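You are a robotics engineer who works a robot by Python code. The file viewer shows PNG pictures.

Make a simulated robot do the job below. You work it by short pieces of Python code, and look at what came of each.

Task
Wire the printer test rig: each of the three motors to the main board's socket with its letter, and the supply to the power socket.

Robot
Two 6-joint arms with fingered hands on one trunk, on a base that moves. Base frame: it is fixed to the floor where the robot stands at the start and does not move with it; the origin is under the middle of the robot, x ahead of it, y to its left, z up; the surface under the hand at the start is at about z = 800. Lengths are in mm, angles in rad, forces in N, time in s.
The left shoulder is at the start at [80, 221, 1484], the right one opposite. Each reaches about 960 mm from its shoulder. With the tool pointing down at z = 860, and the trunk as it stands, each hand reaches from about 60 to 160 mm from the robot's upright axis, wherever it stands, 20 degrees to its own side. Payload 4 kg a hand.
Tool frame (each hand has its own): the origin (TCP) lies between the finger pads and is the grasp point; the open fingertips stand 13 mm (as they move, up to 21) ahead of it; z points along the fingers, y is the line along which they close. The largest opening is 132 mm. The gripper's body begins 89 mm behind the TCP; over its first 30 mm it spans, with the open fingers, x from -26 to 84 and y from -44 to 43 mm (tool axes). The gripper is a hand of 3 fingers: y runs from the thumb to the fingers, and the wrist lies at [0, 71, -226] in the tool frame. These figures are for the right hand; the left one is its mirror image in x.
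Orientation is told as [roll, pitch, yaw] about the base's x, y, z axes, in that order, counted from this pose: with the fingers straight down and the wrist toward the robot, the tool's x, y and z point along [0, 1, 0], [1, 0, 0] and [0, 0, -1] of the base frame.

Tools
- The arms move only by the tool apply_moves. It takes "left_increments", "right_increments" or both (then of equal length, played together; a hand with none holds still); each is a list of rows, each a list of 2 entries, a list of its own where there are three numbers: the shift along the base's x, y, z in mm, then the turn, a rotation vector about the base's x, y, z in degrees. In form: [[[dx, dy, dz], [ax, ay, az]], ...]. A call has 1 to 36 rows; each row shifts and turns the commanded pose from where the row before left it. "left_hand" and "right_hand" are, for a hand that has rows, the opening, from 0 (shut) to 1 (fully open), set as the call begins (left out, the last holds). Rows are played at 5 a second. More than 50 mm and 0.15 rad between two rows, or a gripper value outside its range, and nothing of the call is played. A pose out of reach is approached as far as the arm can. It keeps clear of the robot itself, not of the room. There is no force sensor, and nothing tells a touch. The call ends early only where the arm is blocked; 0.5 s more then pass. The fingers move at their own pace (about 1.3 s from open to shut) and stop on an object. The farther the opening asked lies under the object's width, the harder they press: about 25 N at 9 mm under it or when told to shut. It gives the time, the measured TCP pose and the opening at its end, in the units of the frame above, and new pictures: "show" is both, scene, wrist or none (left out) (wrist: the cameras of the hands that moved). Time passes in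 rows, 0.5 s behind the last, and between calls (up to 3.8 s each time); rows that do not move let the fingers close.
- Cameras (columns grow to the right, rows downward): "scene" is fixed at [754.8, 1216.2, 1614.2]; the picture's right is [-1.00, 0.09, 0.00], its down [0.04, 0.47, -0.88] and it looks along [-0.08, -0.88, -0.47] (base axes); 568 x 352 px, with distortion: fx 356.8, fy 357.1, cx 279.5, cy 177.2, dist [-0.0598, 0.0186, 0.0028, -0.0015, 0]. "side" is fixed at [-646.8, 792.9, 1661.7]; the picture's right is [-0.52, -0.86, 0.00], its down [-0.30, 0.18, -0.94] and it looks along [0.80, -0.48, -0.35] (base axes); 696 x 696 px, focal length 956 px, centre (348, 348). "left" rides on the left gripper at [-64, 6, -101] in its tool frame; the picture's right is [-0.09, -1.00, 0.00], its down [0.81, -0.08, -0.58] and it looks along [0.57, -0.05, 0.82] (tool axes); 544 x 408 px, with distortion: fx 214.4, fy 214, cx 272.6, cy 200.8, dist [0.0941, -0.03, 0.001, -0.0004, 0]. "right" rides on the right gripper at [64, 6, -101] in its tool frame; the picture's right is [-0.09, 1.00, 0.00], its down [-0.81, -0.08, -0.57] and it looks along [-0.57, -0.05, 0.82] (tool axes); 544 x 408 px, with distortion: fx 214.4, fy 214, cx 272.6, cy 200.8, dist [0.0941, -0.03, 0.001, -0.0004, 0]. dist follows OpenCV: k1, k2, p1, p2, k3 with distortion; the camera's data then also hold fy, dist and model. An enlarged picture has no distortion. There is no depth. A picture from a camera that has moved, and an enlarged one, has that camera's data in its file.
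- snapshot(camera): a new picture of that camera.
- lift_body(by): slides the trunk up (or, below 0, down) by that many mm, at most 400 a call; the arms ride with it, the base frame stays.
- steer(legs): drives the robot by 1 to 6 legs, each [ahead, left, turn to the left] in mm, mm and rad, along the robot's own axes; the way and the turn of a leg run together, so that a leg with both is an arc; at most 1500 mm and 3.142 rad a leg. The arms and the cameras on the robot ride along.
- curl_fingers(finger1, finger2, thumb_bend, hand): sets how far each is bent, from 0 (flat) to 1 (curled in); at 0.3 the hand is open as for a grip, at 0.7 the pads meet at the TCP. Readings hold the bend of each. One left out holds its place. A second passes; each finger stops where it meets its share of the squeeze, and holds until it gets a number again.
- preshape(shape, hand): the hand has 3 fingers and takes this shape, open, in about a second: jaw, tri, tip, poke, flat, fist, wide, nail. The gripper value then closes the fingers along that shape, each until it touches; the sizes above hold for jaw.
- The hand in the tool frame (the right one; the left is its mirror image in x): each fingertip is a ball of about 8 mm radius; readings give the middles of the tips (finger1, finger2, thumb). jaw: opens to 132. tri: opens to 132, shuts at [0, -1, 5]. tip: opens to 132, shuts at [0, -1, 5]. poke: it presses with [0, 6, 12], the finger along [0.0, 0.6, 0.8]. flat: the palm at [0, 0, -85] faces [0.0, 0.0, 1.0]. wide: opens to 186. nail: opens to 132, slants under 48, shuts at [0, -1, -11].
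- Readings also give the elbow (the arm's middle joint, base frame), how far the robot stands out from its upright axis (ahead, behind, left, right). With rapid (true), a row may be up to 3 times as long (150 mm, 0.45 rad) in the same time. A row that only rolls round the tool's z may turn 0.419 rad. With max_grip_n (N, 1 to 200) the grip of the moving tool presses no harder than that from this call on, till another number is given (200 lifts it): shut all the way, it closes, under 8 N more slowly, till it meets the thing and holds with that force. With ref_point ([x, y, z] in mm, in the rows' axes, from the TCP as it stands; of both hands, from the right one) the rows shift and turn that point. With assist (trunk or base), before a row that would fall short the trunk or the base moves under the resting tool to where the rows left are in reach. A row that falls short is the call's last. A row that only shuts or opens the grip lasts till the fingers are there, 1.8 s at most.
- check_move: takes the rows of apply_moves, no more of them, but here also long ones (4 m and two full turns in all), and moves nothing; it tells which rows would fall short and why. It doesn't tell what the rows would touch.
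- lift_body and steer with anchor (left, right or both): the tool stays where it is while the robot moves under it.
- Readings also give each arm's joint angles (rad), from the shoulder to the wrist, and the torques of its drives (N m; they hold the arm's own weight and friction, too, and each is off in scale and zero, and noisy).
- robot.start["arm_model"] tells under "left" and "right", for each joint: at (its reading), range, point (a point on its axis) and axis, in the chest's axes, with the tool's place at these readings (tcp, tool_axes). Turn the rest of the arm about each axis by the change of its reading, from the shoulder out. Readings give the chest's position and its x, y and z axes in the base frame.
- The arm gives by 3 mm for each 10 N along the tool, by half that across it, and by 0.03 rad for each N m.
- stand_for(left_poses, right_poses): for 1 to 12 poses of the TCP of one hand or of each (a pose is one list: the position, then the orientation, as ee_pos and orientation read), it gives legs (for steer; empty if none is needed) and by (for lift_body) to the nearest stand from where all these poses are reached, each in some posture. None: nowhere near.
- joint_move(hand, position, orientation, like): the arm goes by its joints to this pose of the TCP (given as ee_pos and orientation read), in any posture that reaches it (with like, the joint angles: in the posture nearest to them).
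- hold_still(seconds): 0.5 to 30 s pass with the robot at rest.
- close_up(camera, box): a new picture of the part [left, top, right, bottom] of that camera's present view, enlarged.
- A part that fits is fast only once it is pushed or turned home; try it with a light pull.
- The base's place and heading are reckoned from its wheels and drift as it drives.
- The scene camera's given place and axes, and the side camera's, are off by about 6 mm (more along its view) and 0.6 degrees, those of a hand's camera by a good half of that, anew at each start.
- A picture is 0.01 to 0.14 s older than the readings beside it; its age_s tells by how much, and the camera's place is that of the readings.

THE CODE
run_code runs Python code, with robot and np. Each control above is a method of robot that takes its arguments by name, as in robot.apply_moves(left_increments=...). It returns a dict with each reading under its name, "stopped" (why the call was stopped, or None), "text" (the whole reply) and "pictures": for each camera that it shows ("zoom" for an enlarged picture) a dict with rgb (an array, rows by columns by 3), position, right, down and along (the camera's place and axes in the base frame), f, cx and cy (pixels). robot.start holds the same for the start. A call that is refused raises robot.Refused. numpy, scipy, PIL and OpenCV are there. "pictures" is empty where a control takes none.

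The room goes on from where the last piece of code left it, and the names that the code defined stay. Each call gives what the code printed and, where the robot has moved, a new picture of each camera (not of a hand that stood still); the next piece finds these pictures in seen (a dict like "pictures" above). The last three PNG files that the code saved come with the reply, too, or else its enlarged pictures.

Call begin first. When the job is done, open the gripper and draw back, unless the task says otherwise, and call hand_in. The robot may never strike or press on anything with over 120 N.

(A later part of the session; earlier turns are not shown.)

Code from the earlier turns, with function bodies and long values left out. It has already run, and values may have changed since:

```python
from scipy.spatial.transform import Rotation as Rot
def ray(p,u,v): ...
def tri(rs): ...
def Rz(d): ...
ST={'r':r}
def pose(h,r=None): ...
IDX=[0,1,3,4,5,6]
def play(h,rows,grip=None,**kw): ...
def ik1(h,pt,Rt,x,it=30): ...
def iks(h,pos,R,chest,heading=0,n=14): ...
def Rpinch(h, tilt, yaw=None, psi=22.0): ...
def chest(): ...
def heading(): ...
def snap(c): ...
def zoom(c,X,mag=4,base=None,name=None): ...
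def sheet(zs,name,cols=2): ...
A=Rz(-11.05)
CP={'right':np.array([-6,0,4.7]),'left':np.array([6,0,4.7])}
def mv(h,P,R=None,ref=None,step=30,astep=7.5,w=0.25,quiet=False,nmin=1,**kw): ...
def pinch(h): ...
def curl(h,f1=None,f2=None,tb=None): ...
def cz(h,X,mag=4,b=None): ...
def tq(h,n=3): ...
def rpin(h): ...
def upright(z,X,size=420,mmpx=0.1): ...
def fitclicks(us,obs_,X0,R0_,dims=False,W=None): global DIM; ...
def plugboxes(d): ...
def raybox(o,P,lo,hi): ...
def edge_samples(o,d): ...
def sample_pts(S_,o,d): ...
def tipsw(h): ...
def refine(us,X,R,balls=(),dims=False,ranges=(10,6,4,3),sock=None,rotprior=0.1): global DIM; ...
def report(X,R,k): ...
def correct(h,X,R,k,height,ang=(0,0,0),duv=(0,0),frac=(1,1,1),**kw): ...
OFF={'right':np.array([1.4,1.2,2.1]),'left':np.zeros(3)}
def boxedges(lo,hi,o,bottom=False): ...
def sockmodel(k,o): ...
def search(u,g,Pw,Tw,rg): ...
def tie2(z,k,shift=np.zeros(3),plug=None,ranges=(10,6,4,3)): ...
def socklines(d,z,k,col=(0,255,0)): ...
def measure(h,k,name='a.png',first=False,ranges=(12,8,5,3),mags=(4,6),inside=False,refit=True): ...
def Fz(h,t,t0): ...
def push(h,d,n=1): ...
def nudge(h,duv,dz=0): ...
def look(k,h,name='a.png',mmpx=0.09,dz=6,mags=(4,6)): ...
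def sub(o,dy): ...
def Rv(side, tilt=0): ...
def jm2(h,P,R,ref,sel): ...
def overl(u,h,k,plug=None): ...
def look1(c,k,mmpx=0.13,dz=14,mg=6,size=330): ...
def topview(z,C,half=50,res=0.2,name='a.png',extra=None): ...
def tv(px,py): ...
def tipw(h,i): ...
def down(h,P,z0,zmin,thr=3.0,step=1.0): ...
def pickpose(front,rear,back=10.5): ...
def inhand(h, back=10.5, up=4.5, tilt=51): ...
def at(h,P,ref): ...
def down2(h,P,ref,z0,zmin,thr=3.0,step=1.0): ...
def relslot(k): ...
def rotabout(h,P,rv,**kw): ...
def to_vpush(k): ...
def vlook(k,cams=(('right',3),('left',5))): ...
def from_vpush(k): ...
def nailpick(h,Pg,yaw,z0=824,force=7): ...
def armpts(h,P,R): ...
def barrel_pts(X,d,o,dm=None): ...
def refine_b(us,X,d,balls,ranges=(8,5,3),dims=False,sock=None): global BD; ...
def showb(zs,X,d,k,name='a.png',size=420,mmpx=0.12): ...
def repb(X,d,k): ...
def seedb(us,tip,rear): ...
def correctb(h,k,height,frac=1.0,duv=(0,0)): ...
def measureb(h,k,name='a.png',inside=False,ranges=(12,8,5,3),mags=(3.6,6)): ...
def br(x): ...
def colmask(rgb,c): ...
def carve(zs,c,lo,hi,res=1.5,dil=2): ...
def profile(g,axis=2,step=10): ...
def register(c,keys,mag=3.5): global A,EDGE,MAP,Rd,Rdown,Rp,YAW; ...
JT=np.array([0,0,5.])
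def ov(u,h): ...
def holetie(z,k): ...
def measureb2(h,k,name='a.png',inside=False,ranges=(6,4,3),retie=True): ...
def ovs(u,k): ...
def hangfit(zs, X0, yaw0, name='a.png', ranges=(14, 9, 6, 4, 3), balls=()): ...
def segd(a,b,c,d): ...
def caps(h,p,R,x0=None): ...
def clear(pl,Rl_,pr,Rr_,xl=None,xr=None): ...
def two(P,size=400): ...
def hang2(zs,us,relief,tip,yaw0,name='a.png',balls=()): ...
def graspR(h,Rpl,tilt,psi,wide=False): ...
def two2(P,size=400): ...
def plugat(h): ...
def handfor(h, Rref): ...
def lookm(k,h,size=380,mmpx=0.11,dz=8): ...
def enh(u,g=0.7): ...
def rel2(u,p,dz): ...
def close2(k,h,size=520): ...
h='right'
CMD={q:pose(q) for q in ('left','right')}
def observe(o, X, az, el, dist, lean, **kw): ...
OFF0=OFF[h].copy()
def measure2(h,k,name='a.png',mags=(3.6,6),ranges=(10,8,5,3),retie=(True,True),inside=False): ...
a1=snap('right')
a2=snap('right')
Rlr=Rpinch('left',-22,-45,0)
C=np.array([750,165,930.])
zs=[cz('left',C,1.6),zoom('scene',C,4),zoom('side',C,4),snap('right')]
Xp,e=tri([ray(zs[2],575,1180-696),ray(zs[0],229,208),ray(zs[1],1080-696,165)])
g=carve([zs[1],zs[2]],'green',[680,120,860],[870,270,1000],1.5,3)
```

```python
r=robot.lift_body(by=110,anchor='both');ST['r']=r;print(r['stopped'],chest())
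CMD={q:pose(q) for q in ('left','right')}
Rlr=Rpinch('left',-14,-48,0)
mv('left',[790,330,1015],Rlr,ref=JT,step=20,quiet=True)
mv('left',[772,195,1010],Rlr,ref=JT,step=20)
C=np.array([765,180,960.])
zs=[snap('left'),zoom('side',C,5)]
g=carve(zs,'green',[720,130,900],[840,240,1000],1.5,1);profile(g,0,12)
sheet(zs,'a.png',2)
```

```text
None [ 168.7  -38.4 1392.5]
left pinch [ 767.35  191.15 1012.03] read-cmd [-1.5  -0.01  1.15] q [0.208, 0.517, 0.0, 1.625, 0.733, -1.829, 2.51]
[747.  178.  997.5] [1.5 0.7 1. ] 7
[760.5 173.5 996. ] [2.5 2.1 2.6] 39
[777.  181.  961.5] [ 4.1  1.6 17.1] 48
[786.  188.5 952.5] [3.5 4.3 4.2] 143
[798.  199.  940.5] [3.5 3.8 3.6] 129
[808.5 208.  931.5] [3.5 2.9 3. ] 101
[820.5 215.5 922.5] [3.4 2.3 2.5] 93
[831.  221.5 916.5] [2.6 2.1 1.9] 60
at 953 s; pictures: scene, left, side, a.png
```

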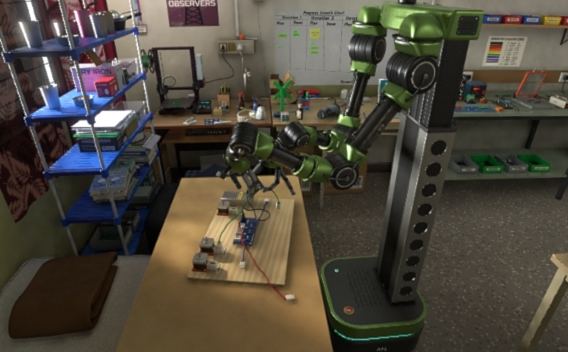

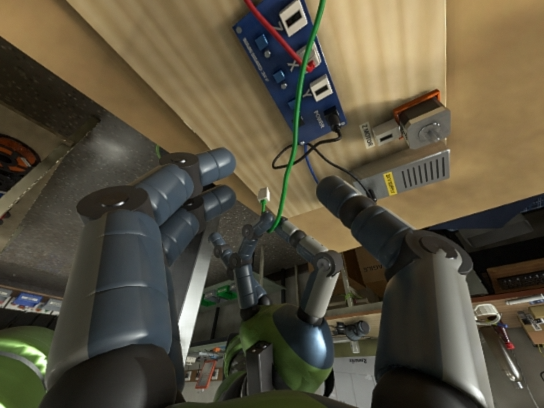

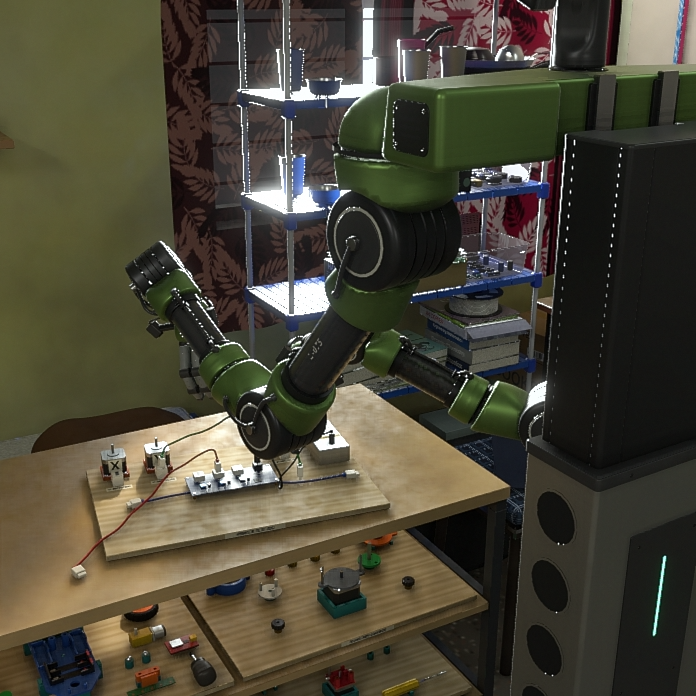

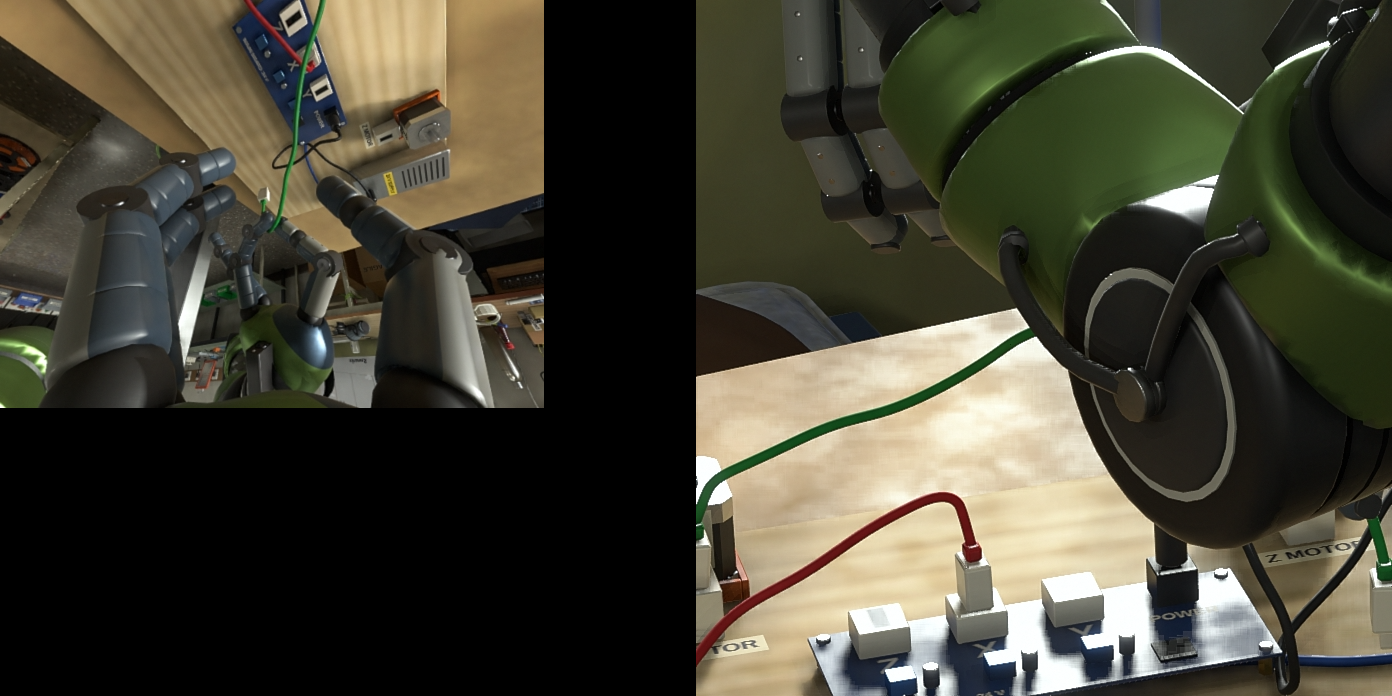

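```python
print(clear(np.array([763,171,942])-Rlr@JT,Rlr,*CMD['right']))
mv('left',[764,172,942],Rlr,ref=JT,step=10,quiet=True)
a1=snap('left')
play('left',[[[0,0,0],[0,0,0]]],grip=0.0,max_grip_n=4)
mv('left',[762,170,968],Rlr,ref=JT,step=6,quiet=True)
a2=snap('left')
sheet([a1,a2],'a.png',2)
```

```text
([(27, 'tip', 'tip'), (39, 'thumb', 'tip')], [0.17, 0.42, 1.55, 0.7, -1.68, 2.42], [-0.73, 0.22, 1.77, -0.42, -1.03, -2.08])
at 959 s; pictures: scene, left, side, a.png
```

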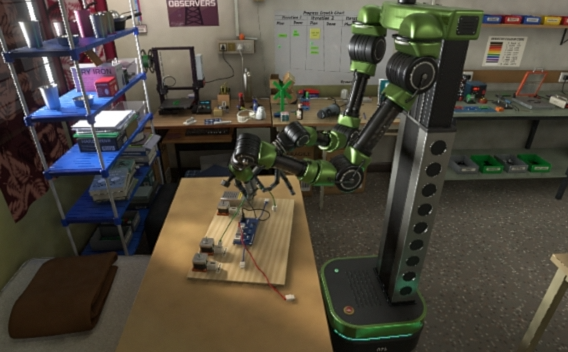

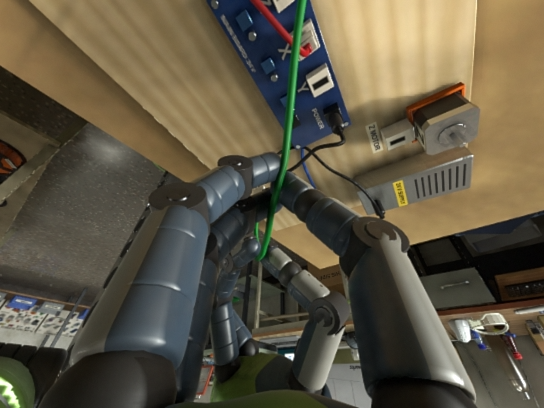

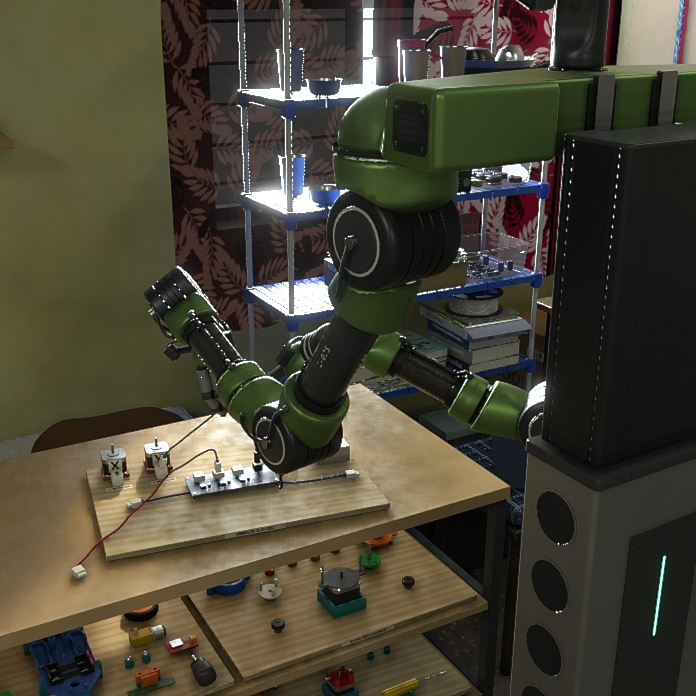

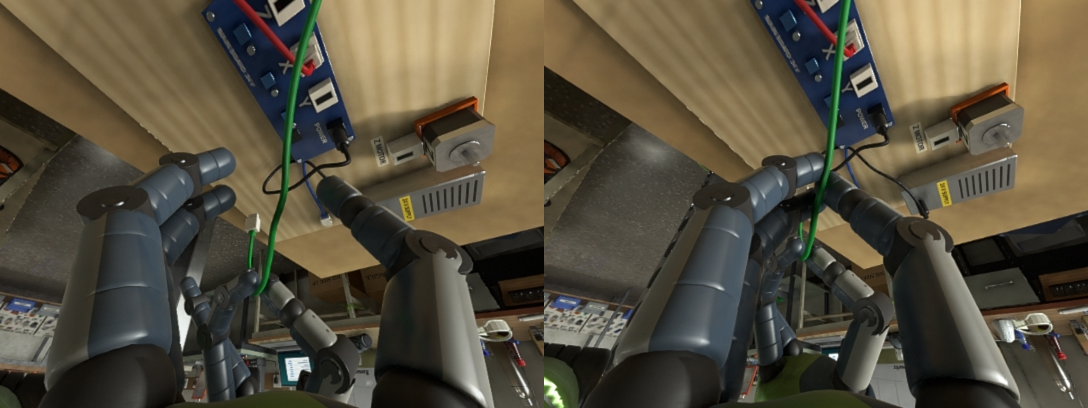

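```python
t0=tq('right',1)
P0=pinch('right')
for f in (0.33,0.66,1.0):
    mv('right',P0+f*np.array([-36,-30,20]),step=5,quiet=True);print('F right',Fz('right',np.array(ST['r']['right_joint torques'])[IDX],t0))
mv('left',[728,141,982],Rlr,ref=JT,step=6,quiet=True)
mv('left',[728,141,990],Rlr,ref=JT,step=4,quiet=True)
a1=snap('left')
curl('right',None,0.5,0.5)
mv('right',pinch('right')+[-25,-45,35],step=10,quiet=True)
mv('left',[712,128,1003],Rlr,ref=JT,step=4)
robot.hold_still(seconds=3)
sheet([a1,snap('left'),snap('right'),zoom('scene',[700,120,930],4)],'a.png',2)
```

```text
F right [ 1.26  1.31 -0.21]
F right [ 0.56  0.92 -0.49]
F right [-2.69 -1.37  1.56]
right tips [[12.3, 102.4, -12.9], [-11.8, 39.7, 5.1], [0.7, -41.9, 3.5]] [0.0, 0.51, 0.5]
left pinch [ 707.73  124.05 1005.08] read-cmd [ 0.   -0.41  1.35] q [0.089, 0.347, 0.0, 1.873, 0.698, -1.826, 2.641]
at 977 s; pictures: scene, right, left, side, a.png
```

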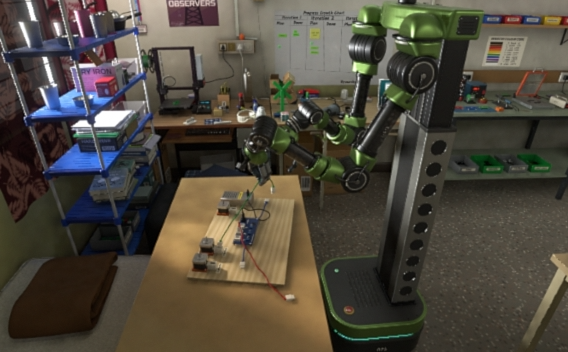

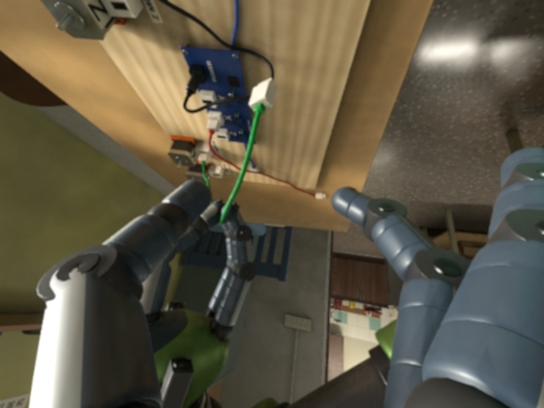

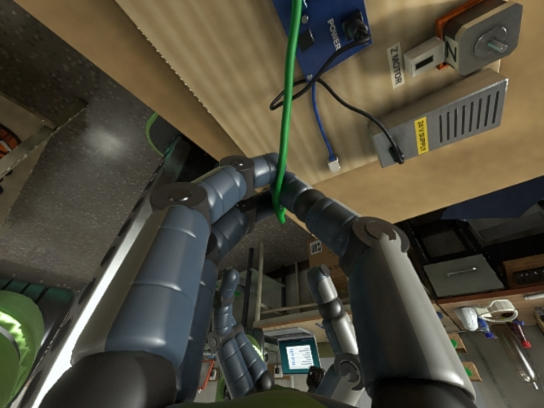

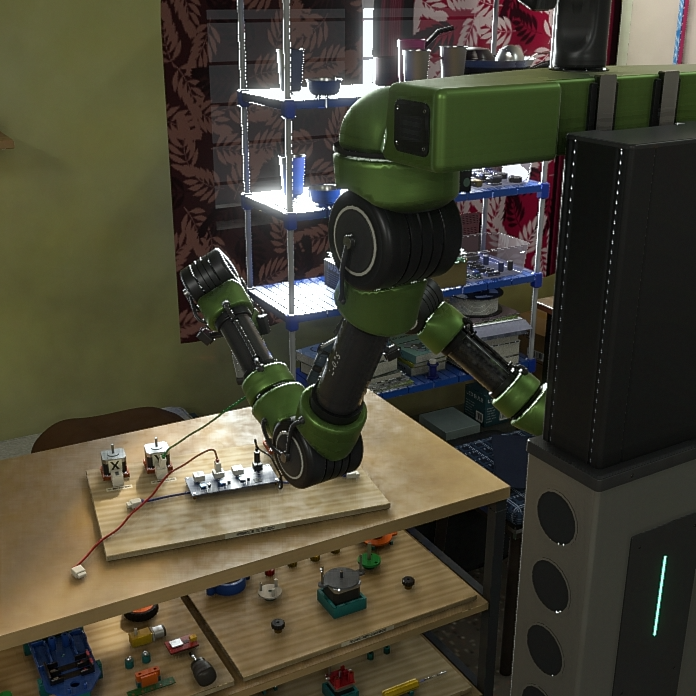

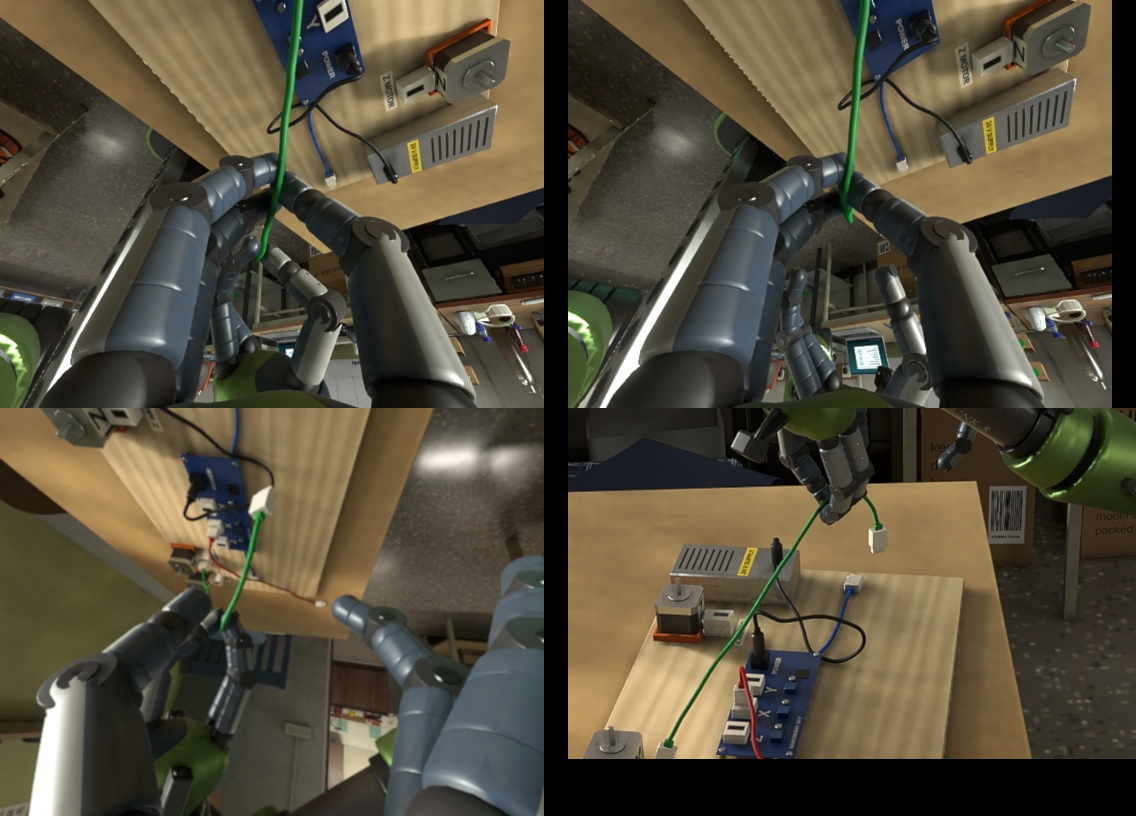

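```python
mv('left',[715,131,1002],Rlr,ref=JT,step=4,quiet=True)
h='right'
C,e=tri([ray(seen['right'],262,95),ray(seen['scene'],272,189)]);print(C,e)
curl(h,0.3,0.55,0.56)
Ra=Rpinch(h,-33,-70,23.5);mv(h,C+Rz(-70)@[0,-50,15],Ra,step=15,quiet=True);robot.hold_still(seconds=2)
za=cz(h,C,3)
Ra=Rpinch(h,-40,-25,23.5);mv(h,C+Rz(-25)@[0,-45,0],Ra,step=15,quiet=True);robot.hold_still(seconds=0.5)
zb=cz(h,C,3)
zs=[zb,za];us=[upright(z,C,520,0.13) for z in zs];sheet([enh(u,0.8) for u in us],'a.png',2)
```

```text
[671.27  56.56 939.59] [4.34, 4.34]
right tips [[12.2, 74.0, 5.2], [-11.8, 33.4, 5.7], [0.5, -32.2, 4.3]] [0.3, 0.55, 0.56]
at 985 s; pictures: scene, right, left, side, a.png
```

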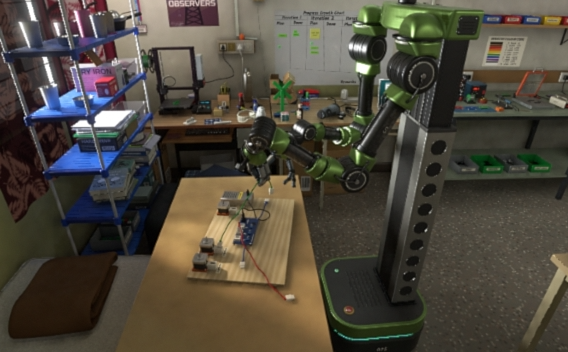

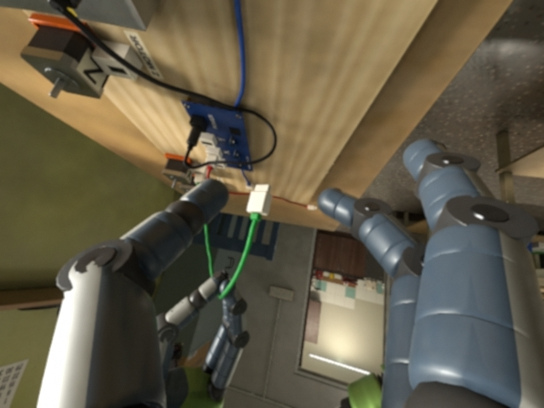

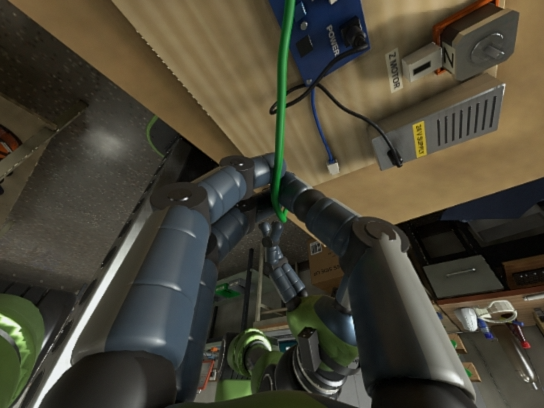

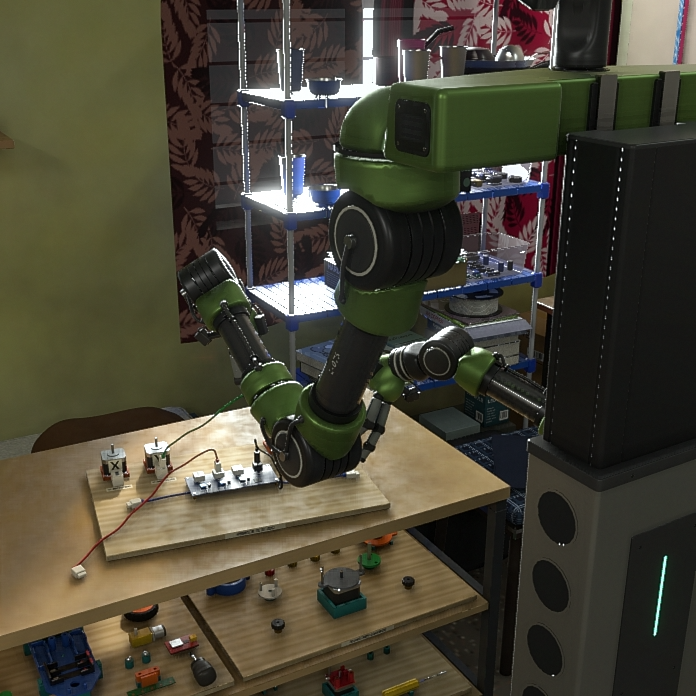

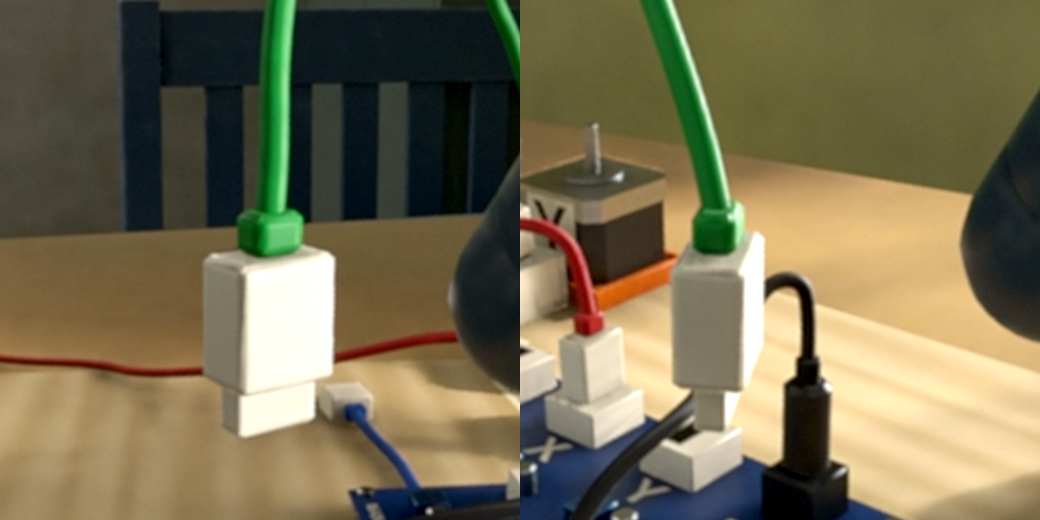

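```python
Rlr2=Rpinch('left',-14,-64,0);Pn=np.array([686,186,1002.])
print(clear(Pn-Rlr2@JT,Rlr2,*CMD['right']))
mv('left',Pn,Rlr2,ref=JT,step=4,astep=1.5)
robot.hold_still(seconds=3)
C=Pn+Rz(-17)@np.array([-42,-75,-70])
Ra=Rpinch(h,-33,-65,23.5);mv(h,C+Rz(-65)@[0,-50,15],Ra,step=15,quiet=True);robot.hold_still(seconds=0.5)
za=cz(h,C,2.5)
Ra=Rpinch(h,-38,-15,23.5);mv(h,C+Rz(-15)@[0,-45,0],Ra,step=15);robot.hold_still(seconds=0.5)
zb=cz(h,C,2.5)
zs=[zb,za];us=[upright(z,C,520,0.14) for z in zs];sheet([enh(u,0.8) for u in us],'a.png',2)
```

```text
('no ik', True, False)
  resync left [ 3.41 -6.33 -1.45] [-0.02 -0.22  1.69]
left pinch [ 684.35  176.97 1002.27] read-cmd [ 3.41 -6.33 -1.45] q [0.199, 0.36, 0.0, 1.847, 0.838, -2.014, 2.405]
right pinch [612.27  83.04 931.93] read-cmd [-0.   -0.19 -0.32] q [-0.651, -0.117, 0.0, 2.028, -0.068, -0.801, -2.386]
at 997 s; pictures: scene, right, left, side, a.png
```

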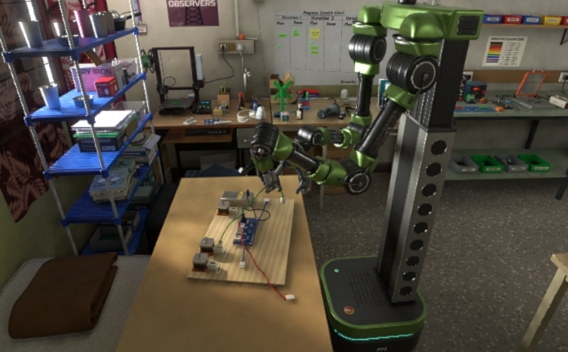

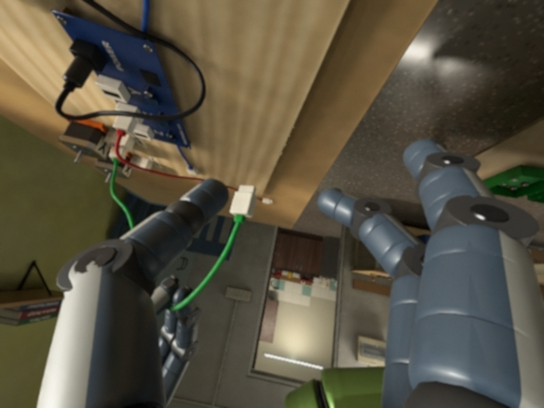

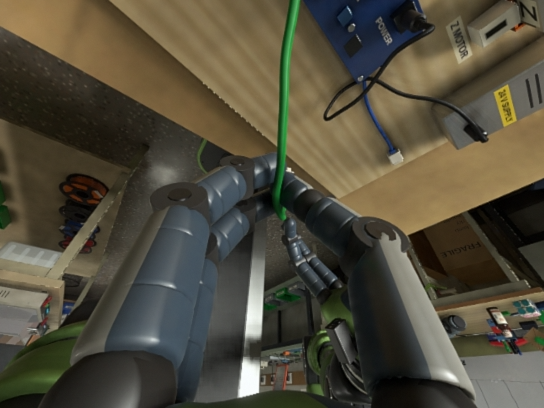

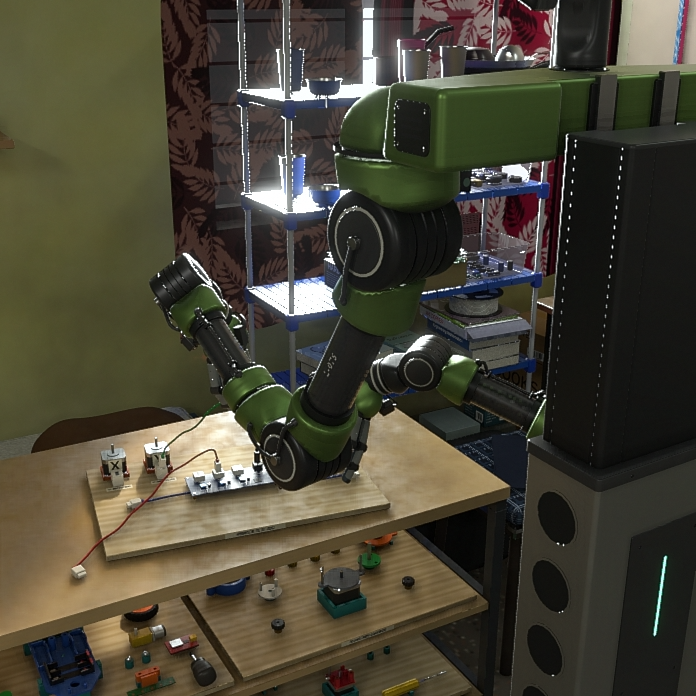

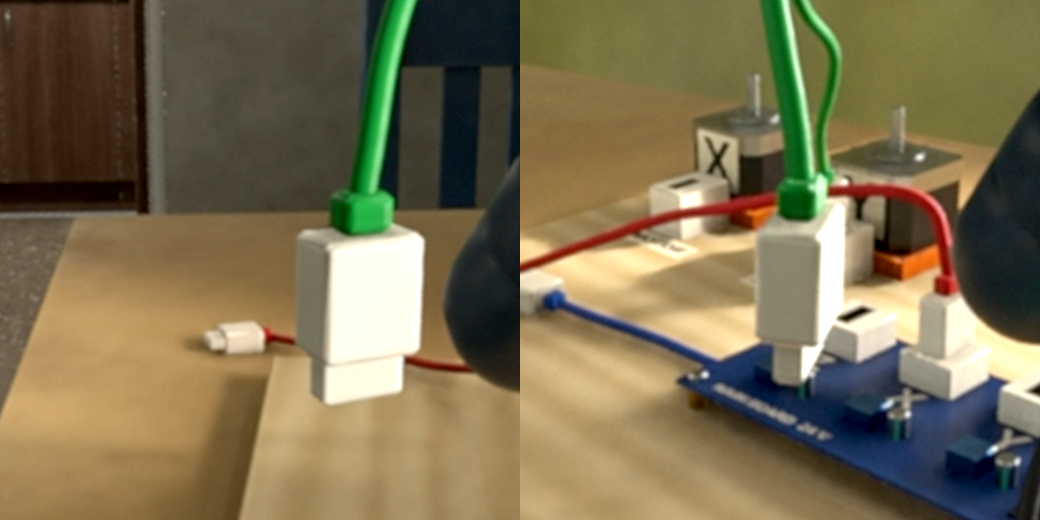

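```python
X2,R2,yw2,sh=hang2(zs,us,[(362,212),(803,198)],[(357,397),(797,372)],103)
for dz in (0,-60,-110):
  for dy in (0,60):
    Rr=graspR(h,R2,33,23.5);print(dz,dy,[np.round(x,2).tolist() for x in iks(h,X2+[-dy*0.2,dy,12]-Rr@CP[h],Rr,chest()+[0,0,dz],heading(),n=8) if x[4]<0])
```

```text
shift [0.48 0.21 1.53] len 29.1 axis [-0.    0.03 -1.  ] [0.31, 0.31]
edges [160, 156] median res px 0.53 
X [639.49 132.4  916.22] normal yaw 104.2 axis [-0.02 -0.   -1.  ]
0 0 []
0 60 [[-0.68, 0.25, 1.61, 0.44, -0.93, -3.0]]
-60 0 []
-60 60 [[-0.68, 0.3, 1.73, 0.4, -1.08, -2.92]]
-110 0 [[-0.56, 0.29, 1.9, 0.47, -1.27, -2.95]]
-110 60 [[-0.68, 0.35, 1.81, 0.37, -1.2, -2.87]]
at 997 s; pictures: a.png
```

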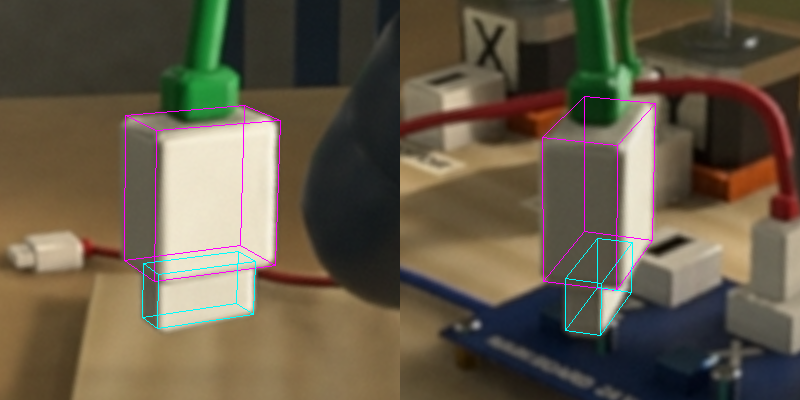

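```python
f2=np.array(ST['r']['right_fingertips'][1]);ex=Rz(14)@[1,0,0];ey=Rz(14)@[0,1,0];B0=X2+[0,0,10]-OFF[h]
mv(h,B0-ex*6.5-ey*30,ref=f2,step=10,quiet=True)
mv(h,B0-ex*6.5-ey*15,ref=f2,step=4,quiet=True)
mv(h,B0-ex*6.5-ey*8.5,ref=f2,step=0.7,quiet=True)
a1=upright(cz(h,X2,2.5),X2+[0,0,8],520,0.14)
mv(h,B0-ex*8-ey*22,ref=f2,step=2,quiet=True)
C=X2+[0,0,10]
Ra=Rpinch(h,-33,-65,23.5);mv(h,C+Rz(-40)@[0,-50,10],Rpinch(h,-35,-40,23.5),step=15,quiet=True);mv(h,C+Rz(-65)@[0,-50,15],Ra,step=15,quiet=True);robot.hold_still(seconds=1.5)
za=cz(h,C,2.5)
Ra=Rpinch(h,-36,-20,23.5);mv(h,C+Rz(-20)@[0,-40,0],Ra,step=15);robot.hold_still(seconds=0.5)
zb=cz(h,C,2.5)
zs=[zb,za];us=[upright(z,C,520,0.14) for z in zs];sheet([enh(u,0.8) for u in us+[a1]],'a.png',3)
```

```text
right pinch [626.08  94.68 926.14] read-cmd [ 1.11 -0.51 -0.29] q [-0.703, -0.063, 0.0, 1.976, -0.232, -0.852, -2.239]
at 1012 s; pictures: scene, right, side, a.png
```

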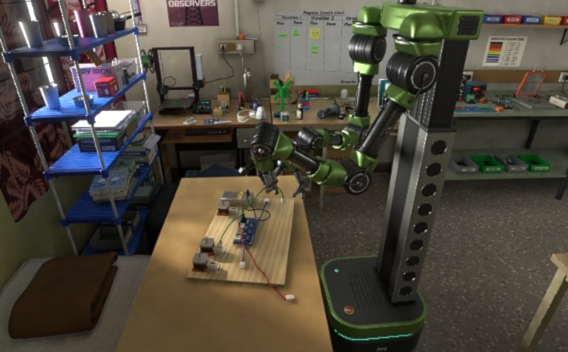

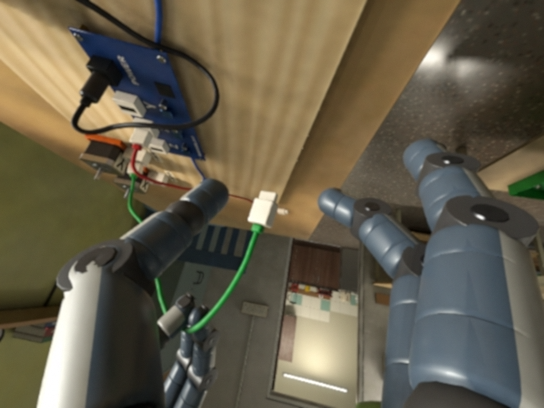

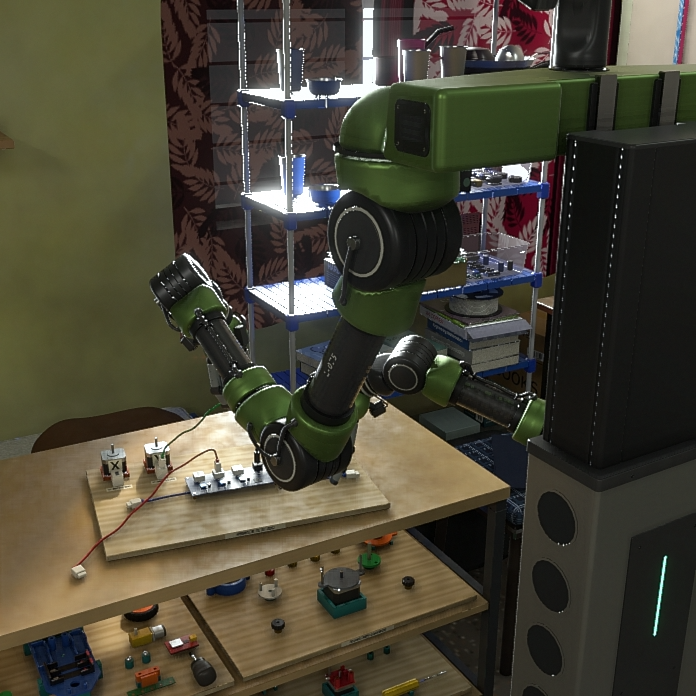

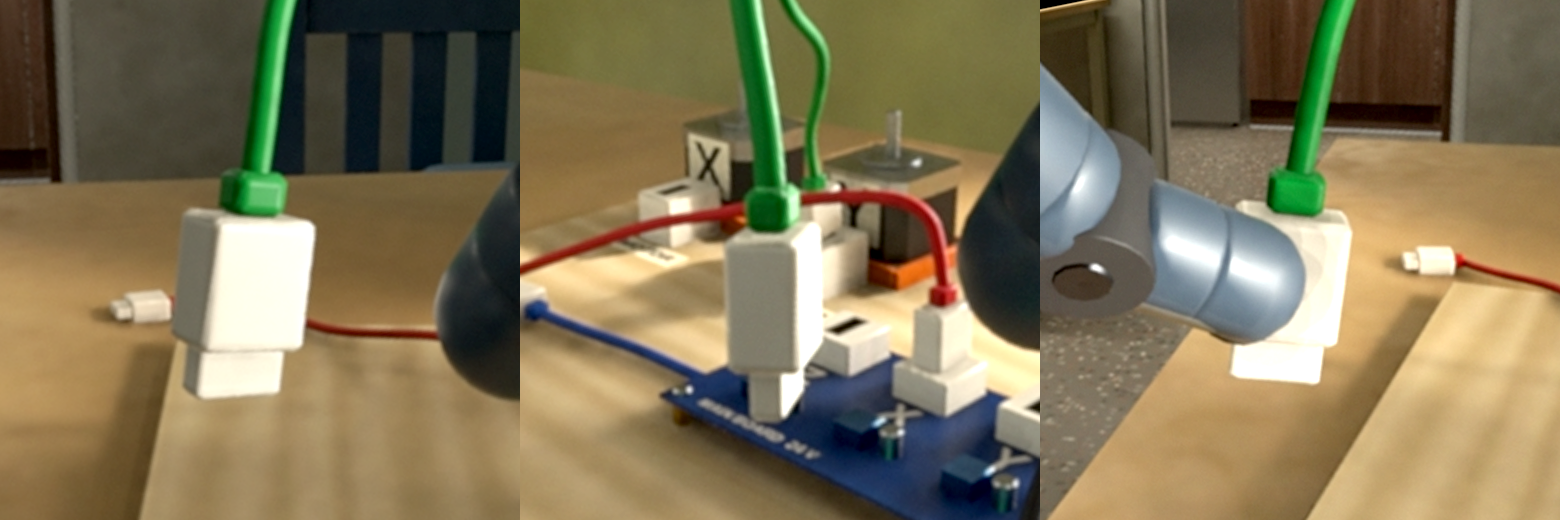

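```python
X2,R2,yw2,sh=hang2(zs,us,[(254,191),(773,207)],[(233,390),(776,405)],104,name='b.png')
Pg=X2-R2[:,1]*11-OFF[h]
xr=np.array(ST['r']['right_joint angles'])[IDX];xr[5]=-1.2;xr[3]=-1
for t in (33,45,55):
  for yaw in (-76,-95,-115):
    R_=Rpinch(h,-t,yaw,28);print(t,yaw,clear(*CMD['left'],Pg-R_@CP[h],R_,None,xr))
```

```text
shift [0.5  0.27 1.66] len 28.5 axis [-0.13 -0.1  -0.99] [0.01, 0.01]
edges [170, 164] median res px 0.6 
X [635.86 130.26 914.92] normal yaw 107.2 axis [-0.15 -0.13 -0.98]
33 -76 ([(-21, 'fore', 'wrist'), (-18, 'fore', 'fore')], [0.2, 0.36, 1.83, 0.83, -2.01, 2.39], [-1.08, 0.26, 1.58, -1.08, -1.66, -1.26])
33 -95 ([(-70, 'fore', 'wrist'), (-67, 'fore', 'fore')], [0.2, 0.36, 1.83, 0.83, -2.01, 2.39], [-1.1, 0.41, 1.36, -1.11, -1.94, -1.03])
33 -115 ('no ik', False, True)
45 -76 ([(-29, 'upper', 'wrist'), (-26, 'upper', 'fore')], [0.2, 0.36, 1.83, 0.83, -2.01, 2.39], [-1.13, 0.19, 1.57, -1.23, -1.59, -1.05])
45 -95 ([(-70, 'fore', 'wrist'), (-67, 'fore', 'fore')], [0.2, 0.36, 1.83, 0.83, -2.01, 2.39], [-1.16, 0.37, 1.32, -1.26, -1.9, -0.86])
45 -115 ('no ik', False, True)
55 -76 ([(-23, 'upper', 'wrist'), (-20, 'upper', 'fore')], [0.2, 0.36, 1.83, 0.83, -2.01, 2.39], [-1.16, 0.15, 1.52, -1.37, -1.55, -0.85])
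55 -95 ([(-65, 'upper', 'wrist'), (-62, 'upper', 'fore')], [0.2, 0.36, 1.83, 0.83, -2.01, 2.39], [-1.2, 0.36, 1.24, -1.37, -1.89, -0.71])
55 -115 ('no ik', False, True)
at 1012 s; pictures: b.png
```

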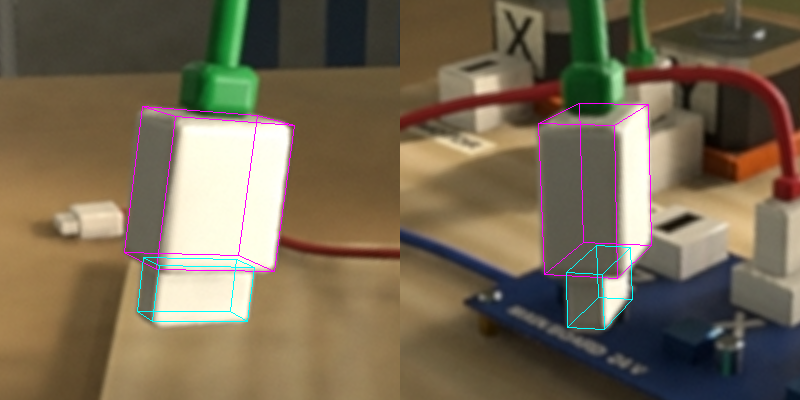

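```python
dR=Rot.from_rotvec(np.cross([0,0,-1.],R2[:,1])*0.6).as_matrix()
Pg=X2-R2[:,1]*10.5-OFF[h]
Ra=dR@Rpinch(h,-33,2,21);Rb2=dR@Rpinch(h,-33,-35,21)
print(clear(*CMD['left'],Pg-Ra@CP[h],Ra),clear(*CMD['left'],Pg-Rb2@CP[h],Rb2))
curl(h,0.3,0.59,0.60)
mv(h,Pg+[0,-25,0],Ra,step=10,astep=4,quiet=True)
mv(h,Pg,Ra,step=5)
robot.hold_still(seconds=0.5)
def one(P): return ov(upright(cz(h,P,3),P,400,0.14),h)
i=[one(Pg)]
curl(h,None,0.63,0.64);curl(h,None,0.655,0.665);i.append(one(Pg))
mv(h,Pg,Rb2,astep=2.5);i.append(one(Pg))
curl(h,None,0.635,0.645);curl(h,None,0.60,0.61);robot.hold_still(seconds=2);i.append(one(Pg))
sheet(i,'a.png',4)
```

```text
([(31, 'tip', 'thumb'), (38, 'tip', 'palm')], [0.2, 0.36, 1.83, 0.83, -2.01, 2.39], [-0.63, 0.17, 1.76, 0.2, -1.04, -2.72]) ([(53, 'tip', 'thumb'), (57, 'tip', 'tip')], [0.2, 0.36, 1.83, 0.83, -2.01, 2.39], [-0.87, 0.14, 1.81, -0.6, -1.23, -1.87])
right tips [[12.2, 74.0, 5.2], [-11.4, 25.7, 4.9], [-0.4, -25.0, 4.4]] [0.3, 0.59, 0.6]
right pinch [637.04 130.79 924.29] read-cmd [ 0.49 -0.38  0.27] q [-0.632, 0.162, 0.0, 1.78, 0.195, -1.045, -2.719]
right tips [[12.2, 74.0, 5.2], [-11.5, 20.0, 5.4], [0.5, -19.7, 3.9]] [0.3, 0.63, 0.63]
right tips [[12.2, 74.0, 5.2], [-11.7, 16.7, 4.9], [0.1, -15.4, 3.5]] [0.3, 0.65, 0.66]
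right pinch [637.08 130.84 924.26] read-cmd [ 0.67 -0.2   0.15] q [-0.873, 0.127, 0.0, 1.831, -0.592, -1.227, -1.874]
right tips [[12.2, 74.0, 5.2], [-11.8, 20.2, 4.6], [0.0, -19.4, 4.0]] [0.3, 0.63, 0.64]
right tips [[12.2, 74.0, 5.2], [-12.1, 24.3, 4.9], [0.6, -23.8, 3.6]] [0.3, 0.6, 0.61]
at 1028 s; pictures: scene, right, side, a.png
```

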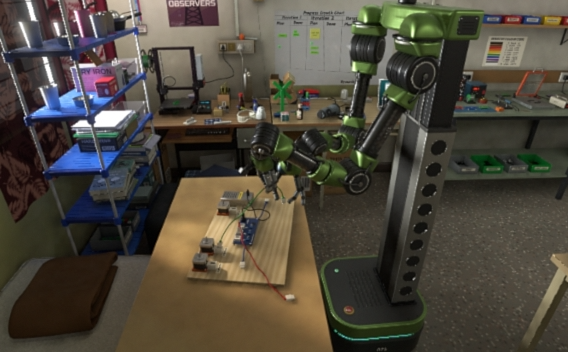

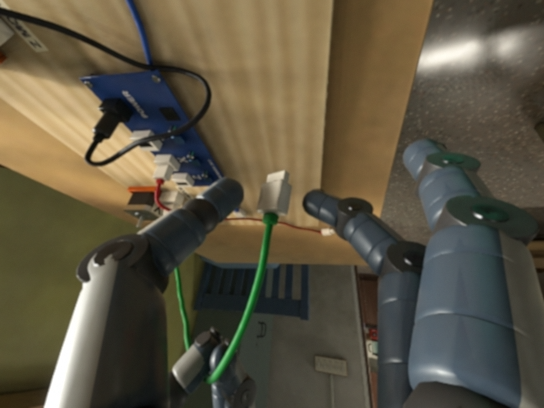

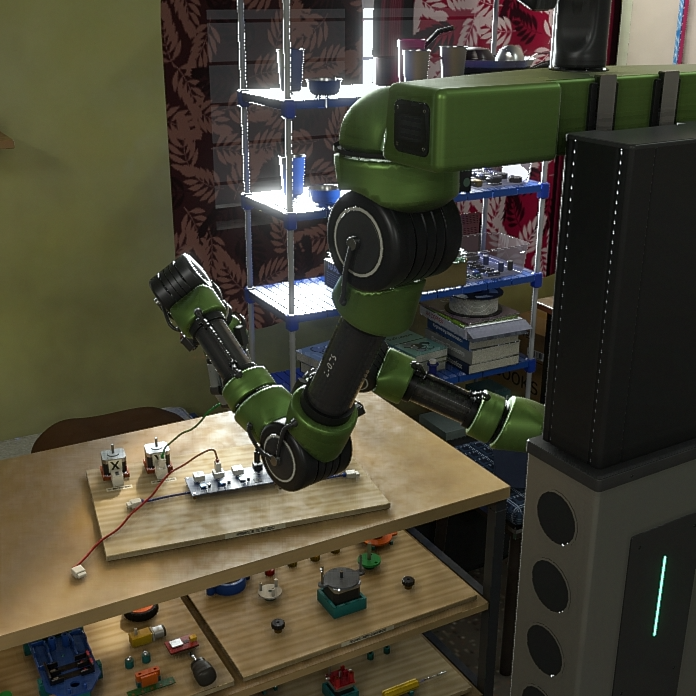

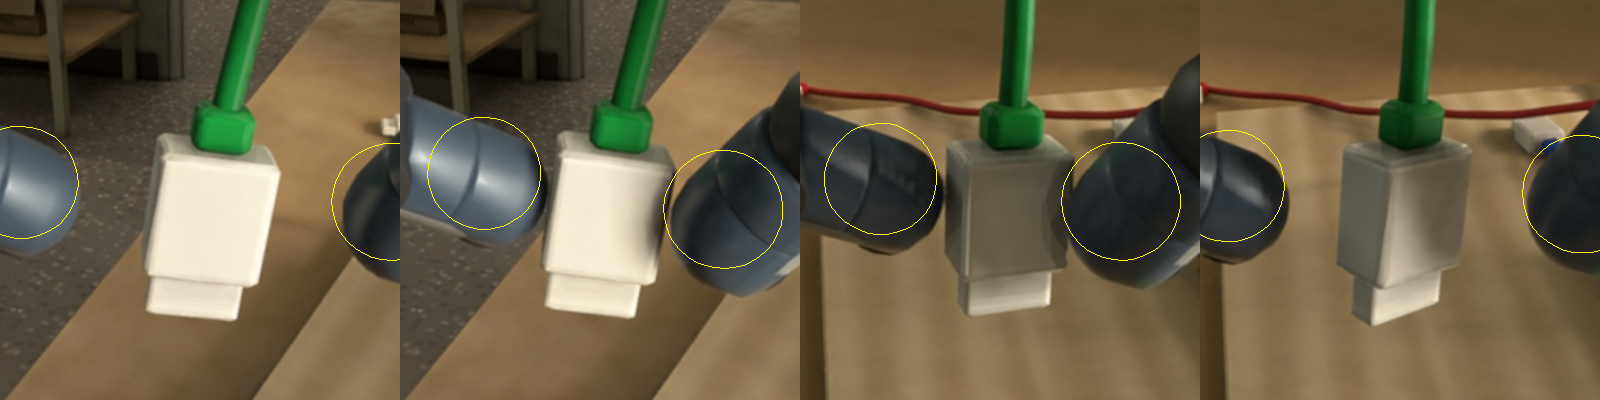

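```python
Rr=dR@Rpinch(h,-30,19,23.5);pl=CMD['left'][0]+CMD['left'][1]@JT
xr=np.array(ST['r']['right_joint angles'])[IDX].copy();xr[3:]=[.4,-1.1,-2.8];xl=np.array(ST['r']['left_joint angles'])[IDX]
for dy in (0,-80,-160):
  for dz in (0,-50,-100):
    c=chest()+[0,dy,dz];C_=Rz(heading());o=[]
    x=ik1(h,C_.T@(Pg-Rr@CP[h]-c),C_.T@Rr,xr);o.append(None if x is None else x.round(2).tolist())
    for yl,ll in ((-60,14),(-45,0),(-30,0)):
        R_=Rpinch('left',-ll,yl,0);x=ik1('left',C_.T@(pl-R_@JT-c),C_.T@R_,xl);o.append(None if x is None else x[4:].round(2).tolist())
    print(dy,dz,o)
sheet([snap('right')],'a.png',1)
```

```text
0 0 [None, [-1.99, 2.42], [-1.78, 2.49], [-1.69, 2.69]]
0 -50 [None, None, [-1.9, 2.57], [-1.83, 2.75]]
0 -100 [None, None, None, [-1.96, 2.81]]
-80 0 [None, None, [-1.85, 2.35], [-1.74, 2.55]]
-80 -50 [[-0.7, 0.43, 1.54, 0.4, -1.17, -2.98], None, [-1.96, 2.44], [-1.87, 2.62]]
-80 -100 [[-0.7, 0.48, 1.62, 0.38, -1.28, -2.93], None, None, [-1.99, 2.69]]
-160 0 [[-0.81, 0.56, 1.18, 0.36, -0.91, -2.97], None, [-1.9, 2.22], [-1.79, 2.41]]
-160 -50 [[-0.81, 0.58, 1.3, 0.33, -1.04, -2.91], None, [-2.0, 2.31], [-1.9, 2.49]]
-160 -100 [[-0.81, 0.62, 1.38, 0.31, -1.16, -2.87], None, None, [-2.0, 2.57]]
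at 1028 s; pictures: a.png
```

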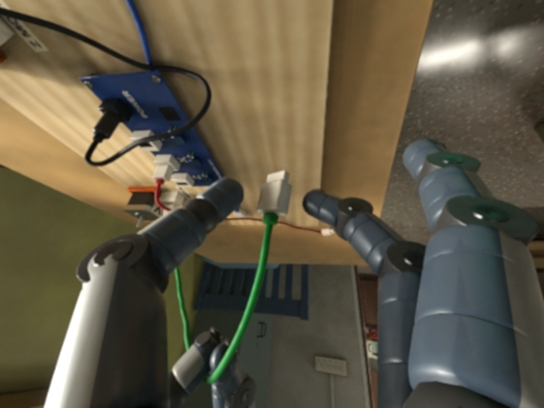

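```python
C=X2+[0,0,10]
za=cz(h,C,3)
curl(h,0.57,0.5,0.58)
mv(h,pinch(h)+Rz(-20)@[0,-35,3],step=10,quiet=True)
CP['right']=np.array([6.,0,4.7])
Ra=Rpinch(h,-33,19,-23.5);mv(h,C+Rz(19)@[0,-35,0],Ra,step=12,astep=4);robot.hold_still(seconds=1)
zb=cz(h,C,3)
zs=[zb,za];us=[upright(z,C,520,0.12) for z in zs];sheet([enh(u,0.8) for u in us],'a.png',2)
```

```text
right tips [[12.5, 37.9, 8.3], [-11.9, 40.6, 5.4], [-0.3, -30.9, 4.2]] [0.51, 0.5, 0.57]
right pinch [647.38  96.67 924.78] read-cmd [ 0.55 -1.99 -0.55] q [-0.588, 0.225, 0.0, 1.759, 0.051, -1.316, -2.288]
at 1033 s; pictures: scene, right, side, a.png
```

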